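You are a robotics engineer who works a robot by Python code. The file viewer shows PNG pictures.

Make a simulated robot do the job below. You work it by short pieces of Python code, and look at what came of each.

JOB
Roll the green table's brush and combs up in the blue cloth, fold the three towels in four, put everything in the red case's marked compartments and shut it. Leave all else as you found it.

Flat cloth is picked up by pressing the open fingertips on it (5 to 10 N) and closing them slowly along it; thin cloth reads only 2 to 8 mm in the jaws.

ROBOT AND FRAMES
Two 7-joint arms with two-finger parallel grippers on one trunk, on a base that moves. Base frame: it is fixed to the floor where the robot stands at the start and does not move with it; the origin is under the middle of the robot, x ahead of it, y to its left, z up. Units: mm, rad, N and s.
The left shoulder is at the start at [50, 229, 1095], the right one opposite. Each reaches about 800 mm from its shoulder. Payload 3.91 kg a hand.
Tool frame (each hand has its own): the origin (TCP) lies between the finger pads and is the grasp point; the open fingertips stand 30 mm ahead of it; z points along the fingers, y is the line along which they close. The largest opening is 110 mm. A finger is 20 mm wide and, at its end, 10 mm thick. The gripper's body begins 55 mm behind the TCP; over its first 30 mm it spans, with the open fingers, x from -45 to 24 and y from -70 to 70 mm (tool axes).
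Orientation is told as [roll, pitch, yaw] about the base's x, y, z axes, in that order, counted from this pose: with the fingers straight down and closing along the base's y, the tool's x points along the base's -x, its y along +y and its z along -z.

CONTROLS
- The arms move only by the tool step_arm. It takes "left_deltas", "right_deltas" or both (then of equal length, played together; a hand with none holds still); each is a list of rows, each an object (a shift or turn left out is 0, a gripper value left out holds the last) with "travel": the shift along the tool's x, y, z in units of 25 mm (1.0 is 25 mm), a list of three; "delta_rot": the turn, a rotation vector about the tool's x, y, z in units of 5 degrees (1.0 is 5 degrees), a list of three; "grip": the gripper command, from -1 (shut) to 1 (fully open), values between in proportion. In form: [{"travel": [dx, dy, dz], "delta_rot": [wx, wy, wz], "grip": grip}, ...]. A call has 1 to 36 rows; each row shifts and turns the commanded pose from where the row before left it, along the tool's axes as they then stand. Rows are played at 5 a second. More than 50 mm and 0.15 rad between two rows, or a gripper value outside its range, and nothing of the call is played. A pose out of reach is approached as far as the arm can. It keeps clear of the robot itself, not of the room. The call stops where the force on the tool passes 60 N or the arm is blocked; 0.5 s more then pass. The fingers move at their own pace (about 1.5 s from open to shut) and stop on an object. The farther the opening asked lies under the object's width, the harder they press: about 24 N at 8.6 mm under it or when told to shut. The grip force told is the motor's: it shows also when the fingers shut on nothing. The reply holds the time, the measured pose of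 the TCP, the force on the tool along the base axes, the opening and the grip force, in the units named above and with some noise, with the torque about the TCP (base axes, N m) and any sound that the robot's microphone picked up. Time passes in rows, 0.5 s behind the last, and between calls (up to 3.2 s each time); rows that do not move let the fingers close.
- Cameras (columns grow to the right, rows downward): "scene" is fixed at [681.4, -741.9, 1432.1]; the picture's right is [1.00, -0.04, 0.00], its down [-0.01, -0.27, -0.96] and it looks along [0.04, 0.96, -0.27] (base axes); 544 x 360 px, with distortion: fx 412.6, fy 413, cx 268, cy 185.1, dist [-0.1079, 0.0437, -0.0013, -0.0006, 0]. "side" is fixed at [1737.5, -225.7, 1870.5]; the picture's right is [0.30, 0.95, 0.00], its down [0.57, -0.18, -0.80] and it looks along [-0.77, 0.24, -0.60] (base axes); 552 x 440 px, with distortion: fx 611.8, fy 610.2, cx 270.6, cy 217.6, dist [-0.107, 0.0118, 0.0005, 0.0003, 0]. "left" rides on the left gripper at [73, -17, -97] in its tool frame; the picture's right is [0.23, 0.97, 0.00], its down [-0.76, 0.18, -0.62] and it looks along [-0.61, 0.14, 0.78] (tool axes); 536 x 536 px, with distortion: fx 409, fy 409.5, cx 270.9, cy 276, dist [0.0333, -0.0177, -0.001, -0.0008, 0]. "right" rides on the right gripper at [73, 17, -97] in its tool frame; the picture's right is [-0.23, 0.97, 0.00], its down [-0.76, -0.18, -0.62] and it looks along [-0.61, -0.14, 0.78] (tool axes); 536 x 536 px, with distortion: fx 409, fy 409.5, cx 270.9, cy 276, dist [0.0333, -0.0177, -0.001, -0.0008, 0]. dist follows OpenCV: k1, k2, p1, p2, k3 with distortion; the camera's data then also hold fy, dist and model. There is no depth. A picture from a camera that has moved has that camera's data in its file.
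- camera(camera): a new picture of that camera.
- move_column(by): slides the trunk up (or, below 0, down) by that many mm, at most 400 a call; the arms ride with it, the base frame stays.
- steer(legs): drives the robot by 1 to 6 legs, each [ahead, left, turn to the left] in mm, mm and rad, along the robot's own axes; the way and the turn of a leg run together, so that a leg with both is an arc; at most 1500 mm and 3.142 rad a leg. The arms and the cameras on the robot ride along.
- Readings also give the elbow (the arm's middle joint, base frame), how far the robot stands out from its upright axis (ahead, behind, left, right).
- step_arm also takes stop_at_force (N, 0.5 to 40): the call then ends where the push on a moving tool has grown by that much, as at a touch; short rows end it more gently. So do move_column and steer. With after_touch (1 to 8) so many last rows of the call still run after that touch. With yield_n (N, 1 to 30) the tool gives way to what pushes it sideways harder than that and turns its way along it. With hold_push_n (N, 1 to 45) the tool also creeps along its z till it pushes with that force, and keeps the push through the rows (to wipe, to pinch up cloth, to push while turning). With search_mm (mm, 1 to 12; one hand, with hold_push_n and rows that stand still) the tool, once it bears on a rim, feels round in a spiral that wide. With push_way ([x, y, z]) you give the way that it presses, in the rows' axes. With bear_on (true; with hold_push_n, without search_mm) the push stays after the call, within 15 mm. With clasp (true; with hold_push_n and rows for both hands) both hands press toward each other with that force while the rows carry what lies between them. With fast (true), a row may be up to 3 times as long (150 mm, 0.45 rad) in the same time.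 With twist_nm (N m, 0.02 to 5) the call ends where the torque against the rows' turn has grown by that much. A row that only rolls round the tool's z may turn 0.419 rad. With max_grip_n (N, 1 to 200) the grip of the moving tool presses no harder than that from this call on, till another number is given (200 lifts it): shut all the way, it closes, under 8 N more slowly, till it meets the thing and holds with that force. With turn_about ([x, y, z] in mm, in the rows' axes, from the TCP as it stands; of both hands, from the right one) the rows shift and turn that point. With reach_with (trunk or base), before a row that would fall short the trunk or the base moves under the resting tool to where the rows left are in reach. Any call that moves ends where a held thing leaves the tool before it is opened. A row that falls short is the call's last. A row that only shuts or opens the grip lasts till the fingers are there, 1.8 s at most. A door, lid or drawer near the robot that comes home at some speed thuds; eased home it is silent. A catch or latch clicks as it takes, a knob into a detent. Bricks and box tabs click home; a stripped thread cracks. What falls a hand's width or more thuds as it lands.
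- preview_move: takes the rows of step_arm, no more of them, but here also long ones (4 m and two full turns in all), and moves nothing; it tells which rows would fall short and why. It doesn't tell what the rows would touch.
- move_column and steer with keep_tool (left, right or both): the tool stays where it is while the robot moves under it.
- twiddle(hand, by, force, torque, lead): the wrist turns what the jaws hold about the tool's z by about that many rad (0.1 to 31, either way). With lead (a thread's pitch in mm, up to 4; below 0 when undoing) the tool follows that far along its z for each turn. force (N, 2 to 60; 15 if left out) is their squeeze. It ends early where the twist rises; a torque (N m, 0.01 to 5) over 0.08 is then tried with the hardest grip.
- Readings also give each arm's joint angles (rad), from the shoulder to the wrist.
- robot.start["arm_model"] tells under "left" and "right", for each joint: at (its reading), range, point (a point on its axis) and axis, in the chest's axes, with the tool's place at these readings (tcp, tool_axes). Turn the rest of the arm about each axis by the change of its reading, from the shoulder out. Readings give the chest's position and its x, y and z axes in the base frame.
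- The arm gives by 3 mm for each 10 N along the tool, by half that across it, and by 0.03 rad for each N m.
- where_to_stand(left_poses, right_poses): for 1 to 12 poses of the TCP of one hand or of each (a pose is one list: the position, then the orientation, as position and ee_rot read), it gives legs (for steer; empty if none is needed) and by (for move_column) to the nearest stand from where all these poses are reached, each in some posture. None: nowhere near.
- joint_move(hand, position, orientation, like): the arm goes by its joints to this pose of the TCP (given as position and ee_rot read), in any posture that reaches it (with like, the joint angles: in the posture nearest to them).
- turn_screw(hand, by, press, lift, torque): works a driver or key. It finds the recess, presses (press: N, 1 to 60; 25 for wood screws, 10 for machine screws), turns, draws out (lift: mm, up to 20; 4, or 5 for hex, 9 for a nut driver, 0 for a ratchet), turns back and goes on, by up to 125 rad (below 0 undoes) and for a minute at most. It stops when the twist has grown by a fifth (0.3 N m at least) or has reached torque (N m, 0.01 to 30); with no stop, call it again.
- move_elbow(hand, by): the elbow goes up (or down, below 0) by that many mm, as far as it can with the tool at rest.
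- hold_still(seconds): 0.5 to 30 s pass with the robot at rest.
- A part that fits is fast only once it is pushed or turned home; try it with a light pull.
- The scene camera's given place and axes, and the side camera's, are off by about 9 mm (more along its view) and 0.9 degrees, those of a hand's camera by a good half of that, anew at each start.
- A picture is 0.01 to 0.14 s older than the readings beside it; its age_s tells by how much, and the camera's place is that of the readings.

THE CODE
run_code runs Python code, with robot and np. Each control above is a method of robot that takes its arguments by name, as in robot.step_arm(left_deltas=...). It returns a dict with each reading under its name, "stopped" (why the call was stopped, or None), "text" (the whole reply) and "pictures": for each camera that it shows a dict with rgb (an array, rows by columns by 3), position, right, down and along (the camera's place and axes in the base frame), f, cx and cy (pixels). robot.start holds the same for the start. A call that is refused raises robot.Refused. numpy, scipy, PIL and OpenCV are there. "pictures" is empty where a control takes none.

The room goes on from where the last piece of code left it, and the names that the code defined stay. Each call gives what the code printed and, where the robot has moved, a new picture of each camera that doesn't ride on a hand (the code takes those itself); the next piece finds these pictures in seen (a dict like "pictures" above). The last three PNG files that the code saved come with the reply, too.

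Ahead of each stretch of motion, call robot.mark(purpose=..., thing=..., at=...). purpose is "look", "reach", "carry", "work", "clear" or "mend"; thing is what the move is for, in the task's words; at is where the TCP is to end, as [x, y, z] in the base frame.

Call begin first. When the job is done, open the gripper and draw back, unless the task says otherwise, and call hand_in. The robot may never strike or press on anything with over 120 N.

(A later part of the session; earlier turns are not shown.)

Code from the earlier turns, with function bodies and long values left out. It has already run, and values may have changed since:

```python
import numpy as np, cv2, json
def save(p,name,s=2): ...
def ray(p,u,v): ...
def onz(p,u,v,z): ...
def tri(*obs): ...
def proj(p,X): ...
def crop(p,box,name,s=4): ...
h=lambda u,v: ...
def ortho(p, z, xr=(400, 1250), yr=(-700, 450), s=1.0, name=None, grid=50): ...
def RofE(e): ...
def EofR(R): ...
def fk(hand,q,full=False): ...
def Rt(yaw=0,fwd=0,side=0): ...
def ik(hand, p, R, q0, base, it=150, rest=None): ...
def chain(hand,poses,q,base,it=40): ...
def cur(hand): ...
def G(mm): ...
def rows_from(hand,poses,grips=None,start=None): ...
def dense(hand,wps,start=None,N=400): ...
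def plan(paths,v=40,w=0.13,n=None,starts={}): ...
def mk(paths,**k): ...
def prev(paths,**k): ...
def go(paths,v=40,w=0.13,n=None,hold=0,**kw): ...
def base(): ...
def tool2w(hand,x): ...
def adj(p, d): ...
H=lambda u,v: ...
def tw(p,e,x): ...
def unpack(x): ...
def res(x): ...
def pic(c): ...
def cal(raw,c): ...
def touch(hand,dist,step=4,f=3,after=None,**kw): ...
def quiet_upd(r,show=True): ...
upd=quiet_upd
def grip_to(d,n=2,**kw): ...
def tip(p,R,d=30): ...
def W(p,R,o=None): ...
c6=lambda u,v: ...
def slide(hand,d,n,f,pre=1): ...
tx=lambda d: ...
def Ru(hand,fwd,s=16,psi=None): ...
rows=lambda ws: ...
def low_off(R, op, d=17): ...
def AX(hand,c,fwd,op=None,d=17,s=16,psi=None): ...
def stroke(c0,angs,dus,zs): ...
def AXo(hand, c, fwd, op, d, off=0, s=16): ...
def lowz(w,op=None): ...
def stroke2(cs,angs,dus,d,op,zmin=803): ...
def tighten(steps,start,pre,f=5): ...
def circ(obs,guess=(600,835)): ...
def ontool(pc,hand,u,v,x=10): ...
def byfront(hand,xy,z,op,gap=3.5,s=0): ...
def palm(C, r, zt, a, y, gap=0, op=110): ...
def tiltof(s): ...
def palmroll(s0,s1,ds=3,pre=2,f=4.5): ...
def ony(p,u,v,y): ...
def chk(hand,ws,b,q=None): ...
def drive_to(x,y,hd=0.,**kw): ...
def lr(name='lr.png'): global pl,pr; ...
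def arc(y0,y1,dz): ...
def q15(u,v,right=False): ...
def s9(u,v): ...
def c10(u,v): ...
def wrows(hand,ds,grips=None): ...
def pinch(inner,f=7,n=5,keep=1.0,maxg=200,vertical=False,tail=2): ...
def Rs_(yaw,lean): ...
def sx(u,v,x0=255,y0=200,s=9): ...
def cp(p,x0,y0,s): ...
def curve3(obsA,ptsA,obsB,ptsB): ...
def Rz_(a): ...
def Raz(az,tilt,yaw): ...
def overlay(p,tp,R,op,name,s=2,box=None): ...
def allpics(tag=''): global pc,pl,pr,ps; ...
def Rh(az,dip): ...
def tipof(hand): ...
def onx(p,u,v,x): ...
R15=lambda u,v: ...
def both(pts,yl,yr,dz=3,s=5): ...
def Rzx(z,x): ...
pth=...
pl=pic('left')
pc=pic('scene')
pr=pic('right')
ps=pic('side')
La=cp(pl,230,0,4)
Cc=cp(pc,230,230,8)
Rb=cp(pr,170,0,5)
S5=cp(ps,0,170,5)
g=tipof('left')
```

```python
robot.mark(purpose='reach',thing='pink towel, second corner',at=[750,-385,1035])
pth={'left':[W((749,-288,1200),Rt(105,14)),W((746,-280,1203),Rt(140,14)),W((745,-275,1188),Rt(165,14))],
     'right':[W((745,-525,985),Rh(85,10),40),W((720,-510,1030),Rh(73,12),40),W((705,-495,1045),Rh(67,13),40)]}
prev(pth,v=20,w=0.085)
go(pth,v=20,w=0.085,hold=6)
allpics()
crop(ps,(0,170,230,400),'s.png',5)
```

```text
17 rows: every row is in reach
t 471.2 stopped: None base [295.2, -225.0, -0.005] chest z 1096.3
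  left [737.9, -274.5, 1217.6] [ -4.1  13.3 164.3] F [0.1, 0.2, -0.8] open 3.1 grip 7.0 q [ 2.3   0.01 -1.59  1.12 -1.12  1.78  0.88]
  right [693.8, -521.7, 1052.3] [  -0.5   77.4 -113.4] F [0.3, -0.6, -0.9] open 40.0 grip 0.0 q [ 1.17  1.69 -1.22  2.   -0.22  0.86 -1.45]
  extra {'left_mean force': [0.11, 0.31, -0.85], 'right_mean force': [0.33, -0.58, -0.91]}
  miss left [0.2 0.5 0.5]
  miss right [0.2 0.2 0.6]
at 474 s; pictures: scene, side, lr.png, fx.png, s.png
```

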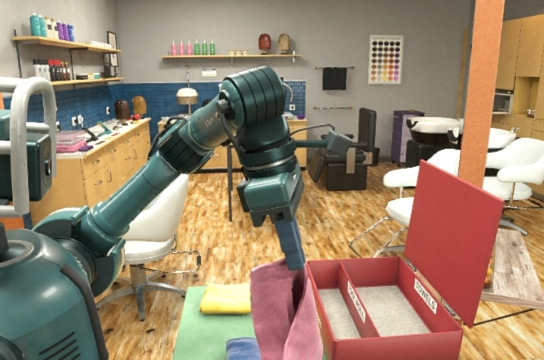

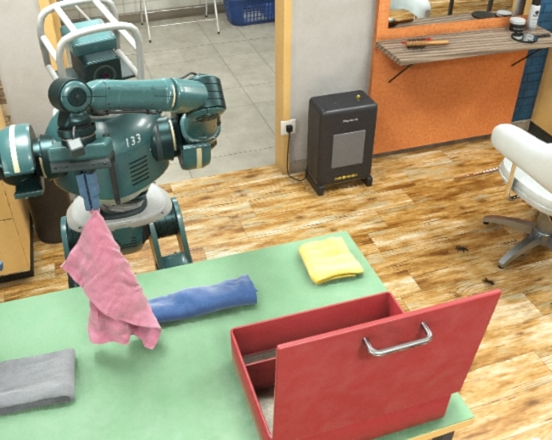

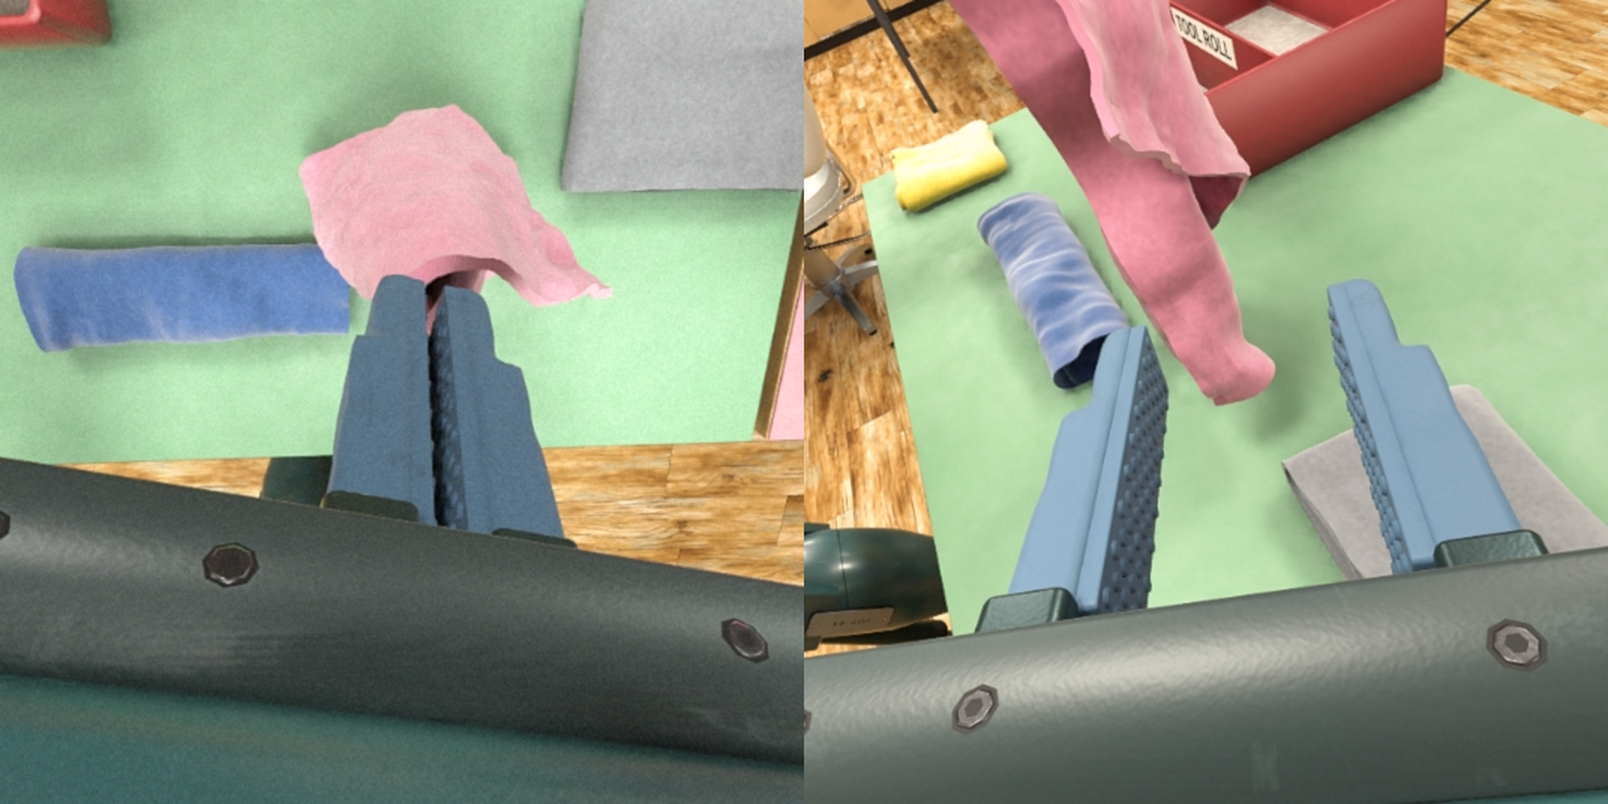

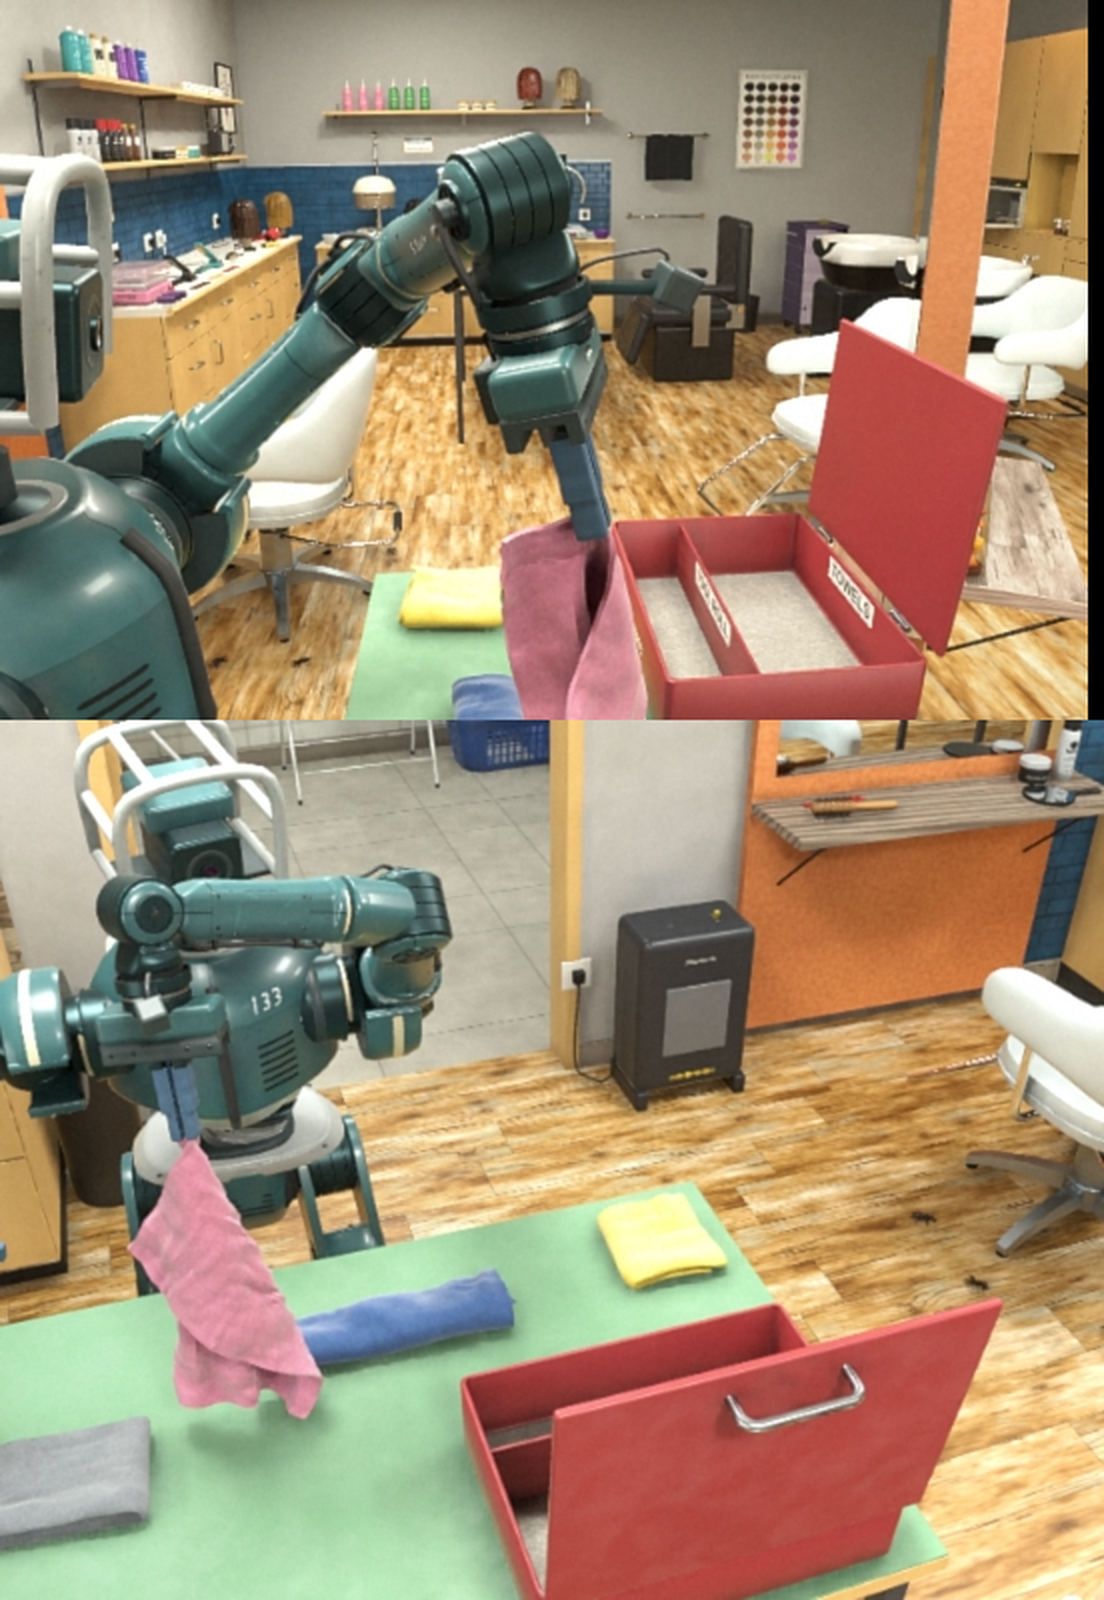

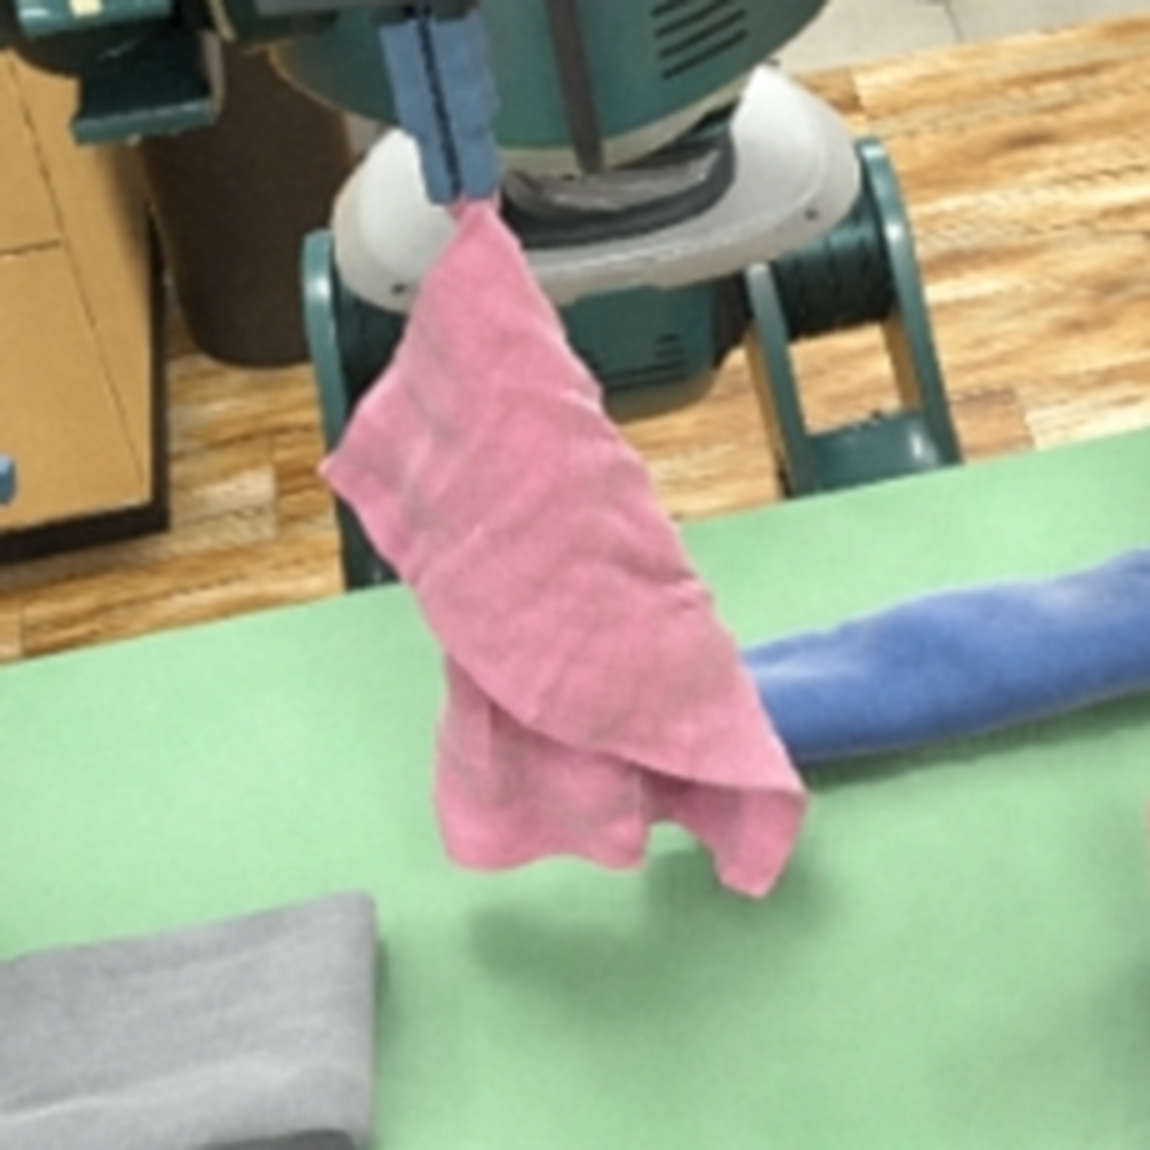

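```python
L15=cp(pl,0,0,1.5);S5=cp(ps,0,170,5)
Bp=tri(L15(609,292),R15(1114,138),S5(320,470));print(Bp)
print('upper edge');curve3(S5,[(345,435),(365,400),(395,345)],R15,[(1114,138),(1100,105),(1096,60),(1080,20),(1068,0)])
print('lower edge');curve3(S5,[(355,515),(390,562),(420,600),(450,660)],R15,[(1114,138),(1135,152),(1165,157),(1185,172),(1245,177)])
```

```text
(array([ 714.2, -362.5, 1041.8]), [1.9, 3.7, 3.1])
upper edge
(345, 435) [1086.   36.] (array([ 723.1, -348. , 1068.4]), [0.0, 0.0])
(365, 400) [1068.    0.] (array([ 721.5, -337.9, 1079.8]), [2.6, 2.6])
(395, 345) [1068.    0.] (array([ 716.2, -325.9, 1086.4]), [14.4, 14.4])
lower edge
(355, 515) [1133.  150.] (array([ 724.4, -352.4, 1026.9]), [0.0, 0.0])
(390, 562) [1168.  159.] (array([ 740.2, -341.9, 1011.5]), [0.0, 0.0])
(420, 600) [1189.  172.] (array([ 750.3, -332.9,  996.6]), [0.1, 0.1])
(450, 660) [1231.  176.] (array([ 772.8, -325.1,  980.8]), [0.1, 0.1])
at 474 s; pictures: none, as the robot has not moved
```

```python
Rg=Rh(54,26);Bc=Bp[0];tg=Bc+Rg[:,2]*25+Rg[:,0]*10
pth={'right':[W(tg-Rg[:,2]*55,Rg,40)]}
prev(pth,v=30)
go(pth,v=30,hold=1)
pr=pic('right');ps=pic('side');pl=pic('left')
overlay(pr,tg,Rg,30,'a.png',3,(100,40,460,380));crop(ps,(30,220,130,310),'s.png',10);crop(pl,(330,130,470,250),'b.png',6)
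```

```text
6 rows: every row is in reach
t 478.0 stopped: None base [295.2, -225.0, -0.005] chest z 1096.3
  left [737.8, -274.5, 1217.7] [ -4.1  13.3 164.3] F [-0.1, 0.4, -0.9] open 3.1 grip 6.9 q [ 2.3   0.01 -1.59  1.12 -1.12  1.78  0.88]
  right [684.9, -402.4, 1077.5] [   0.1   63.6 -126.2] F [0.3, -0.6, -0.6] open 40.0 grip 0.0 q [ 1.19  1.46 -0.9   2.39 -1.38  0.69  0.  ]
  miss right [-0.2  0.2  0.4]
at 478 s; pictures: scene, side, a.png, s.png, b.png
```

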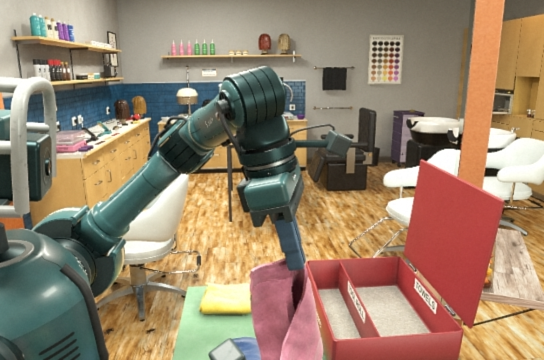

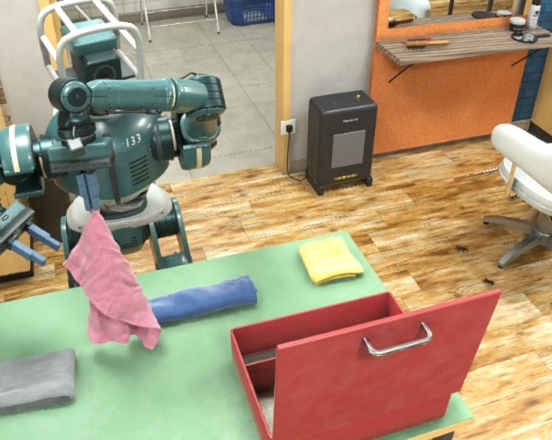

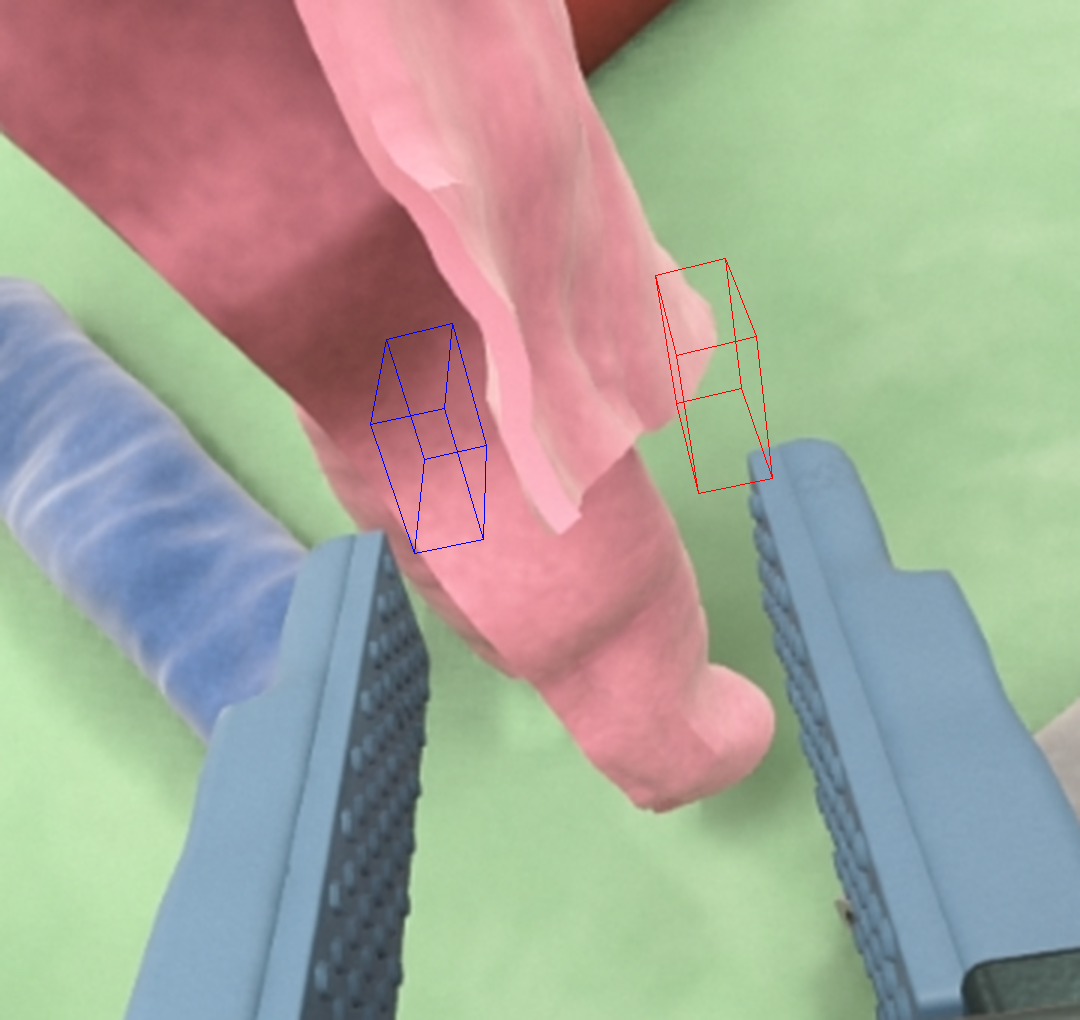

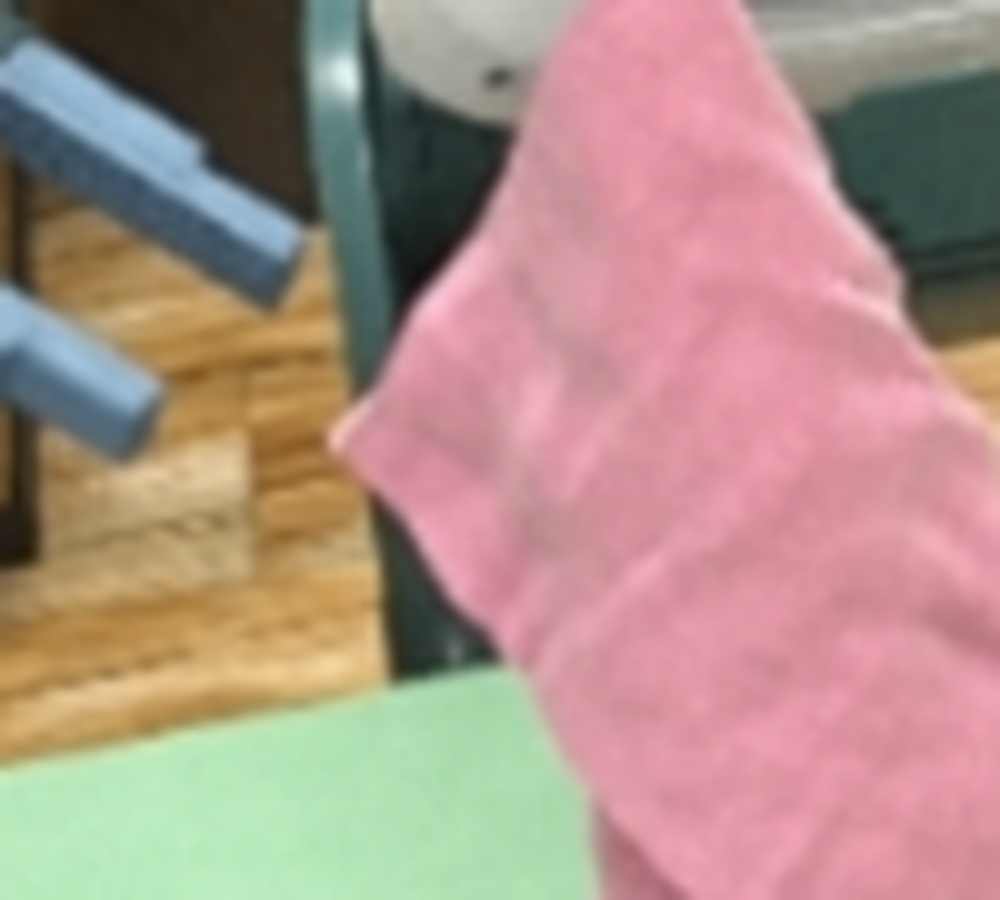

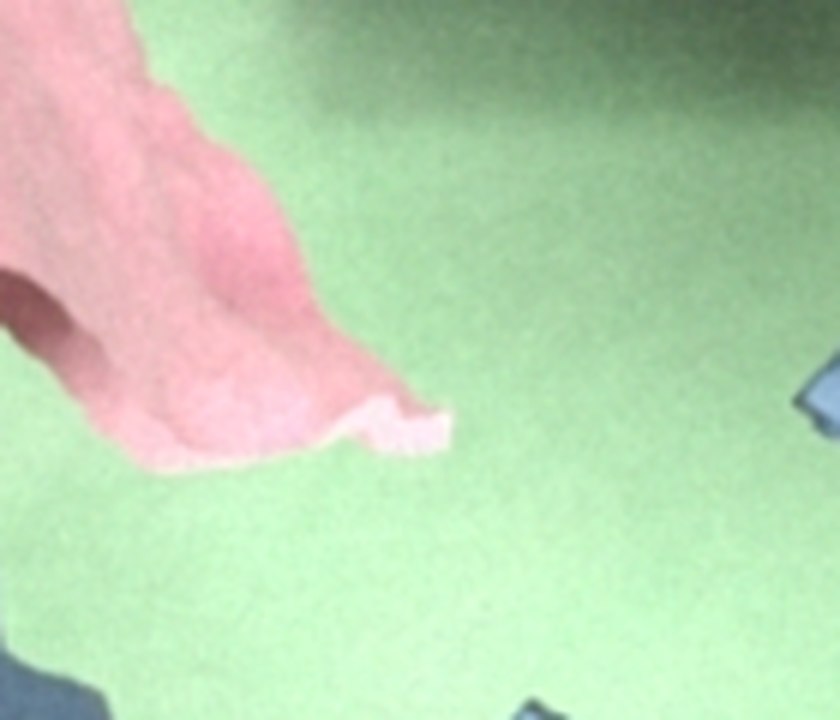

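```python
B2=tri(cp(pr,100,40,3)(568,523),cp(ps,30,220,10)(333,438),cp(pl,330,130,6)(450,432));print(B2)
Bc=(B2[0]+Bp[0])/2;tg=Bc+Rg[:,2]*26+Rg[:,0]*9
a=mk({'right':[W(tg-Rg[:,2]*22,Rg,38),W(tg,Rg,30)]},v=22)
a['right_deltas']+=[{'grip':-1},{}]
upd(robot.step_arm(**a))
lr()
```

```text
(array([ 709.3, -362.5, 1042.4]), [0.9, 2.0, 2.5])
t 480.1 stopped: None base [295.2, -225.0, -0.005] chest z 1097.1
  left [737.9, -274.5, 1217.7] [ -4.1  13.3 164.3] F [-0.1, 0.2, -0.8] open 3.1 grip 6.8 q [ 2.3   0.01 -1.59  1.12 -1.12  1.78  0.88]
  right [712.6, -362.3, 1051.3] [  -0.6   64.  -126.2] F [0.2, -0.7, -0.7] open 3.1 grip 24.0 q [ 1.2   1.26 -1.02  2.35 -1.67  0.68  0.18]
  extra {'left_mean force': [-0.08, 0.23, -0.79], 'right_mean force': [0.19, -0.59, -0.73]}
at 480 s; pictures: scene, side, lr.png
```

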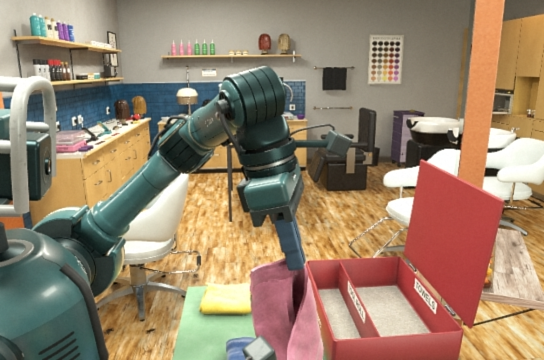

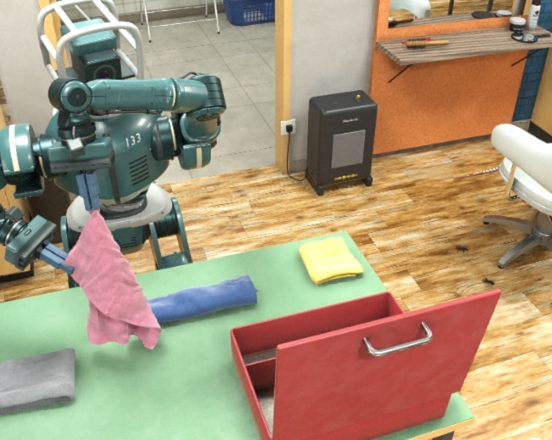

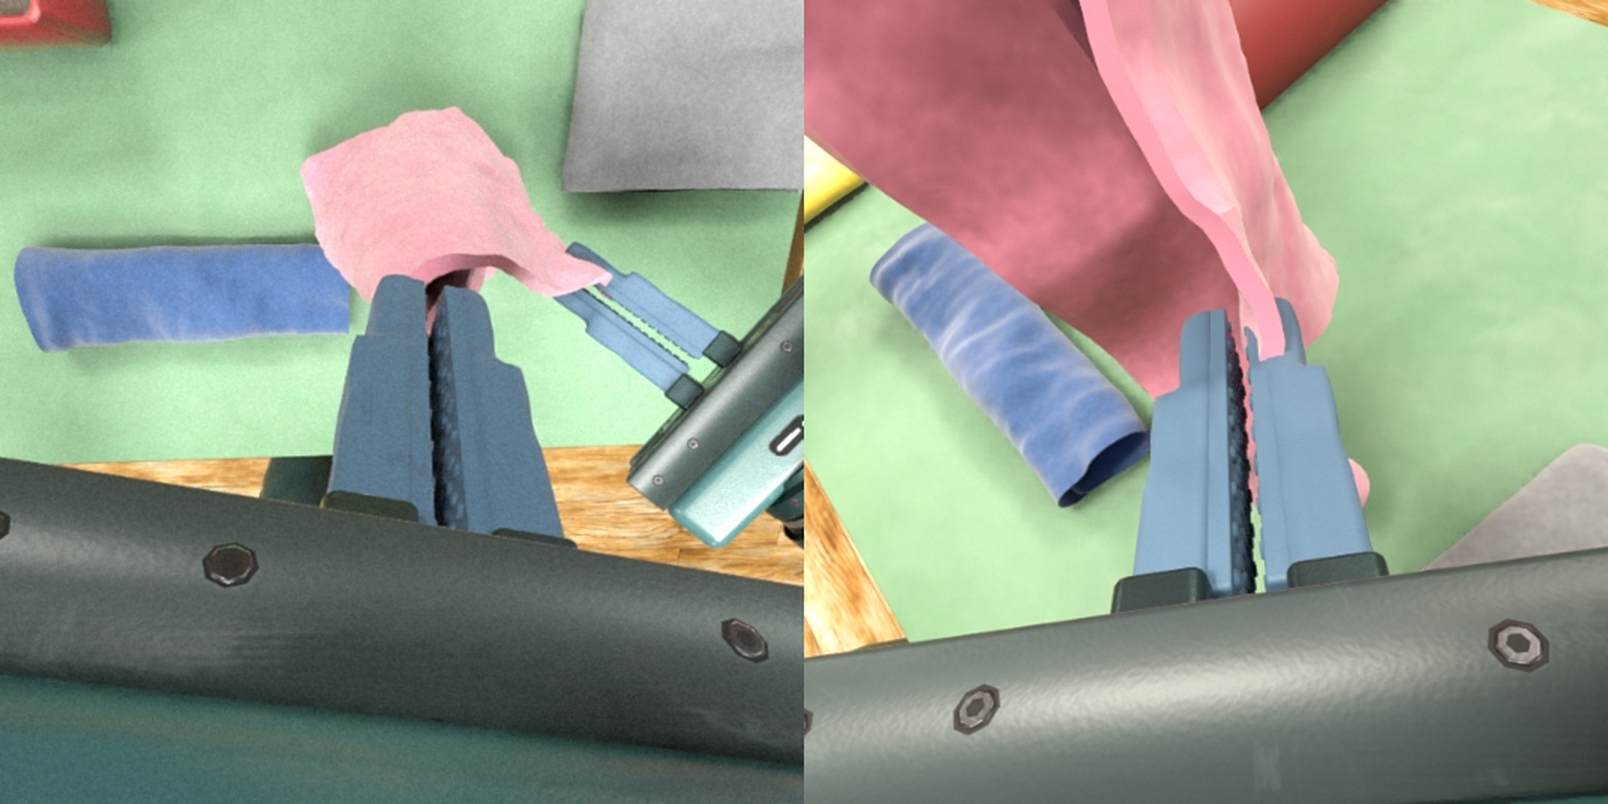

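```python
robot.mark(purpose='work',thing='pink towel, spread it between the hands',at=[760,-370,1226])
pth={'right':[W((738,-355,1075),Rh(62,38)),W((753,-365,1135),Rh(76,57)),W((768,-362,1197),Ru('right',10,16))],
     'left':[W((750,-248,1192),Rt(148,13,-4)),W((759,-212,1195),Rt(120,12,-10)),W((768,-190,1194),Ru('left',10,16))]}
pl_=plan(pth,v=24,w=0.1)
print([round(np.linalg.norm((a[0]+a[1][:,2]*30)-(b[0]+b[1][:,2]*30))) for a,b in zip(pl_['left'][0],pl_['right'][0])])
prev(pth,v=24,w=0.1)
```

```text
[163, 161, 160, 158, 158, 160, 162, 164, 165, 167, 169, 170, 171, 172, 172]
15 rows: every row is in reach
at 480 s; pictures: scene, side
```

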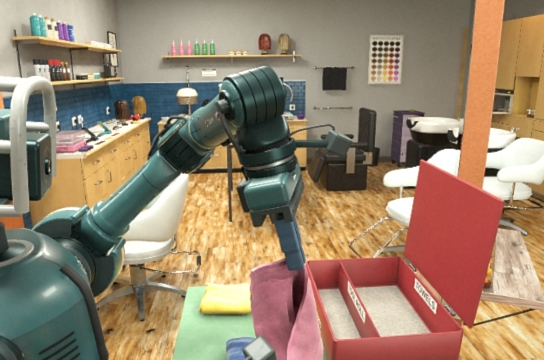

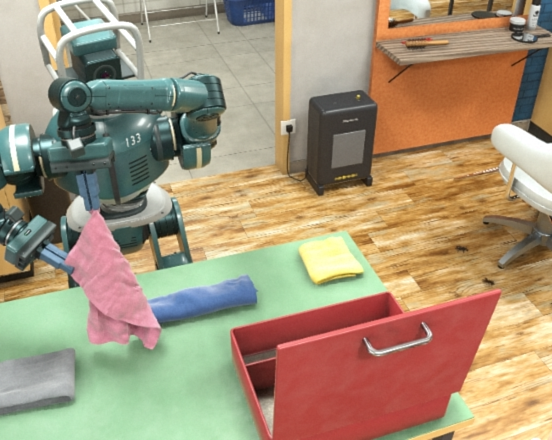

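```python
pth['left']=[W((750,-253,1192),Rt(148,13,-4)),W((759,-222,1195),Rt(120,12,-10)),W((768,-203,1194),Ru('left',10,16))]
prev(pth,v=24,w=0.1)
go(pth,v=24,w=0.1,hold=4)
allpics()
crop(ps,(0,170,230,400),'s.png',5)
```

```text
15 rows: every row is in reach
t 484.0 stopped: None base [295.2, -225.0, -0.005] chest z 1096.1
  left [762.4, -194.6, 1222.5] [-10.4  16.1  87.1] F [0.3, 0.0, -0.7] open 3.1 grip 7.0 q [ 2.12  0.34 -1.36  1.29 -1.16  1.72 -0.49]
  right [762.3, -369.8, 1225.2] [ 10.5  15.7 -87.5] F [0.0, -0.4, -0.6] open 3.1 grip 24.2 q [ 2.04  0.58 -1.24  1.39 -1.22  1.87 -0.59]
  extra {'left_mean force': [0.33, 0.08, -0.92], 'right_mean force': [-0.04, -0.39, -0.56]}
  miss right [-0.7  0.5 -0.2]
  miss left [-0.6  0.1  0.1]
at 486 s; pictures: scene, side, lr.png, fx.png, s.png
```

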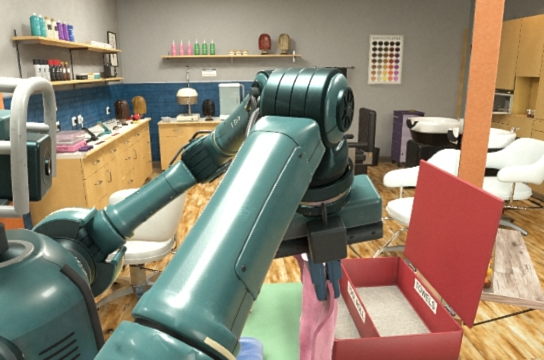

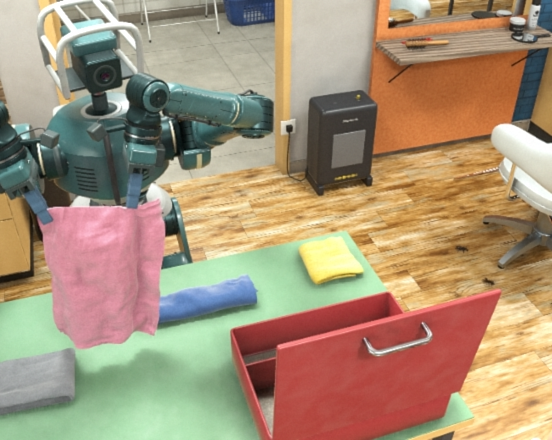

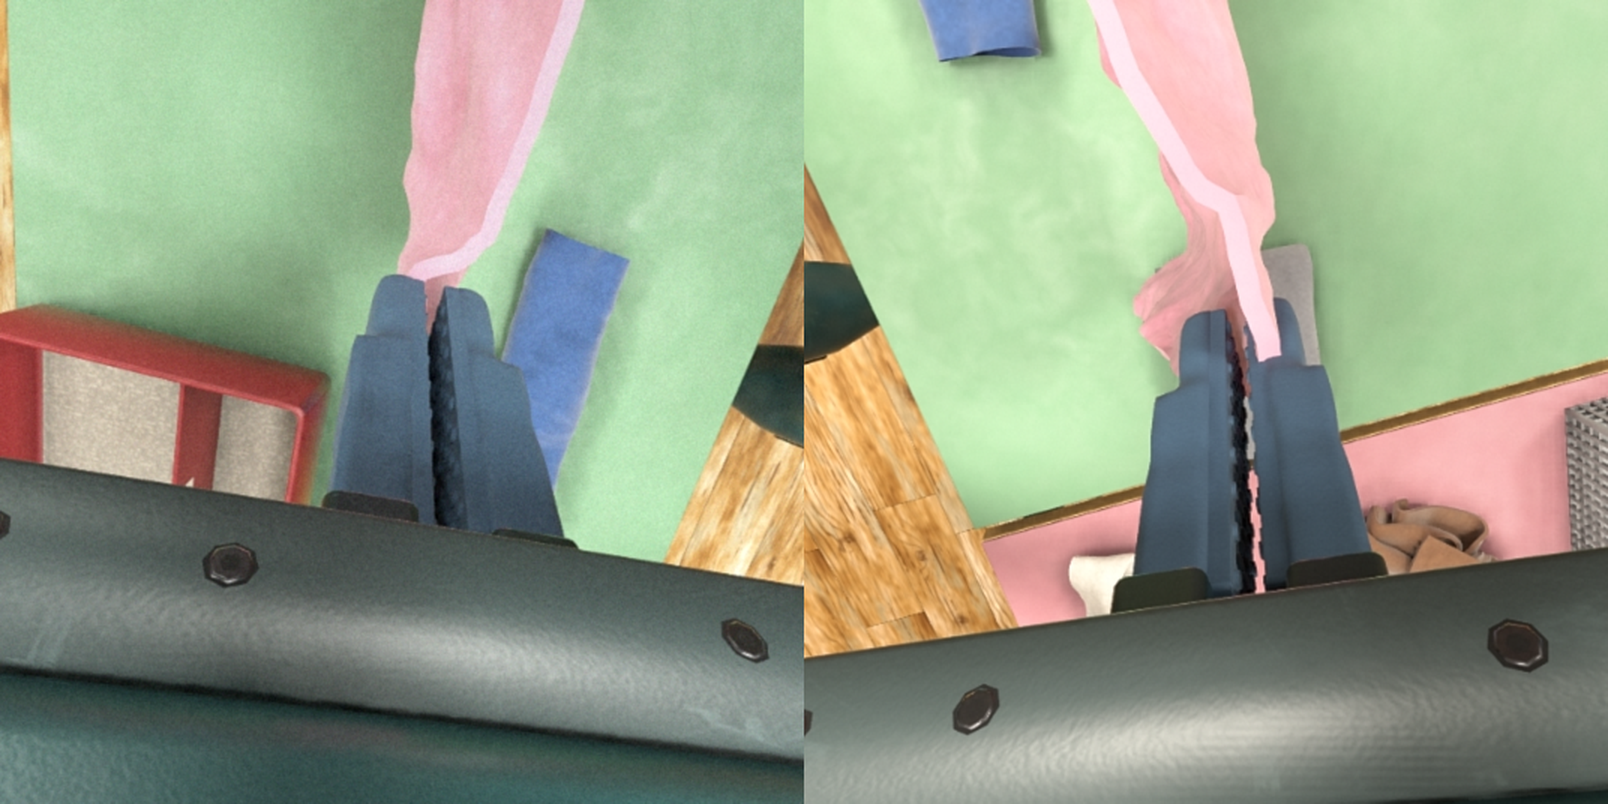

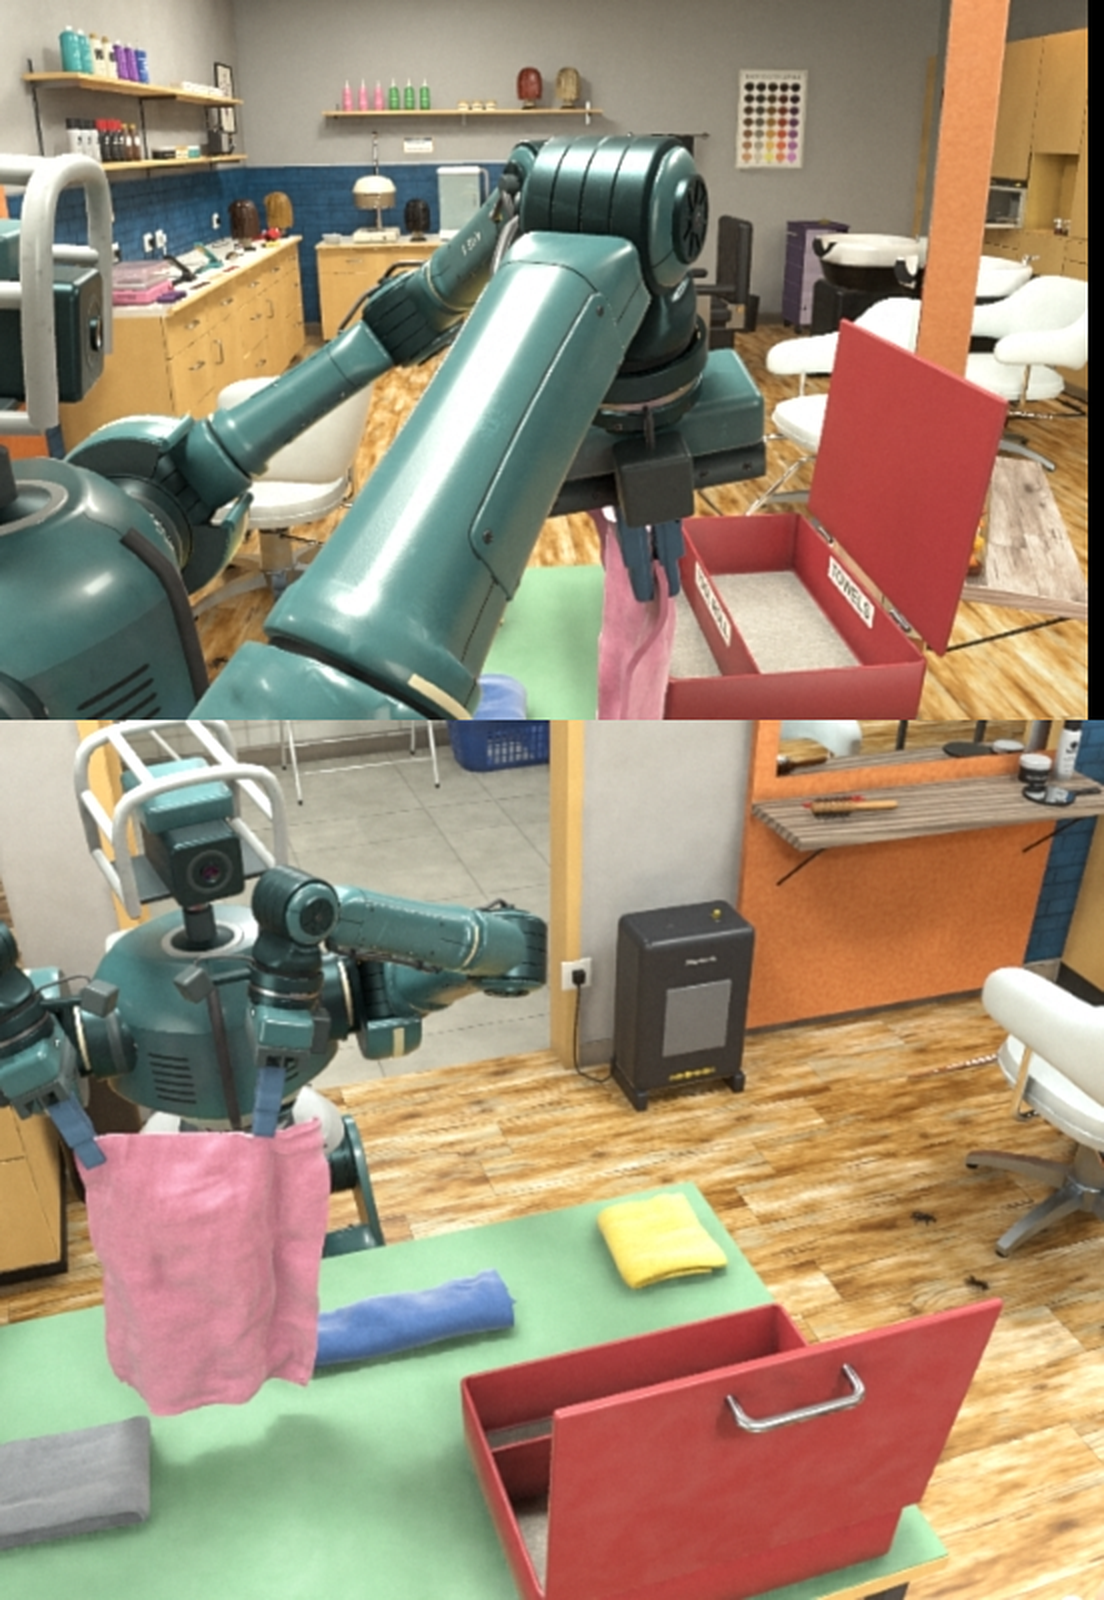

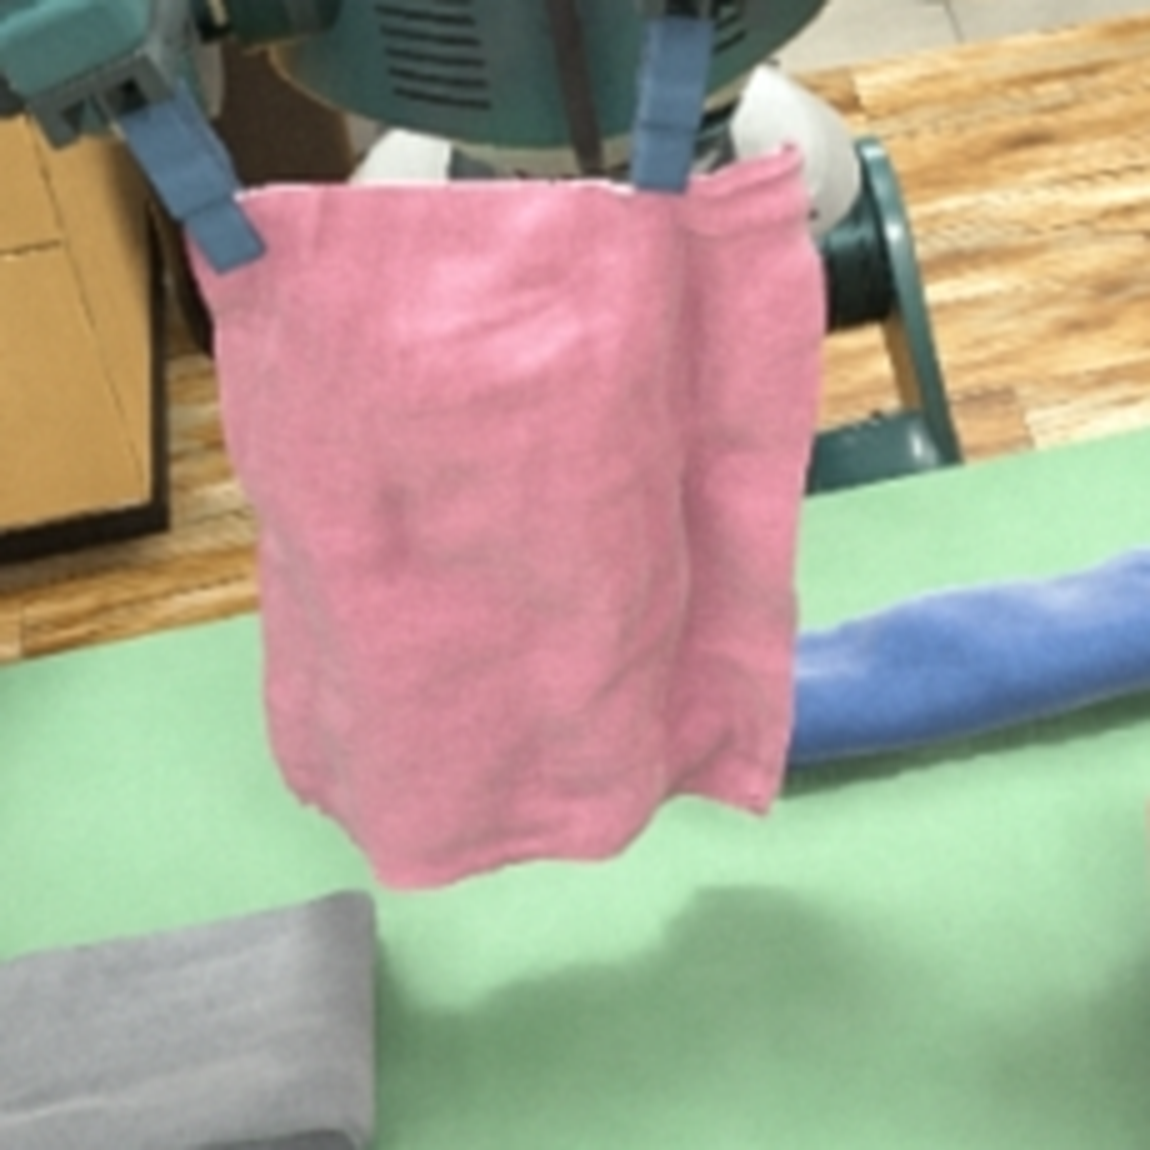

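```python
allpics()
print(tipof('left'),tipof('right'))
crop(ps,(100,0,400,300),'c1.png',3)
```

```text
[ 767.37791646 -203.04723796 1194.14749537] [ 767.40470384 -361.58664216 1196.80136004]
at 487 s; pictures: lr.png, fx.png, c1.png
```

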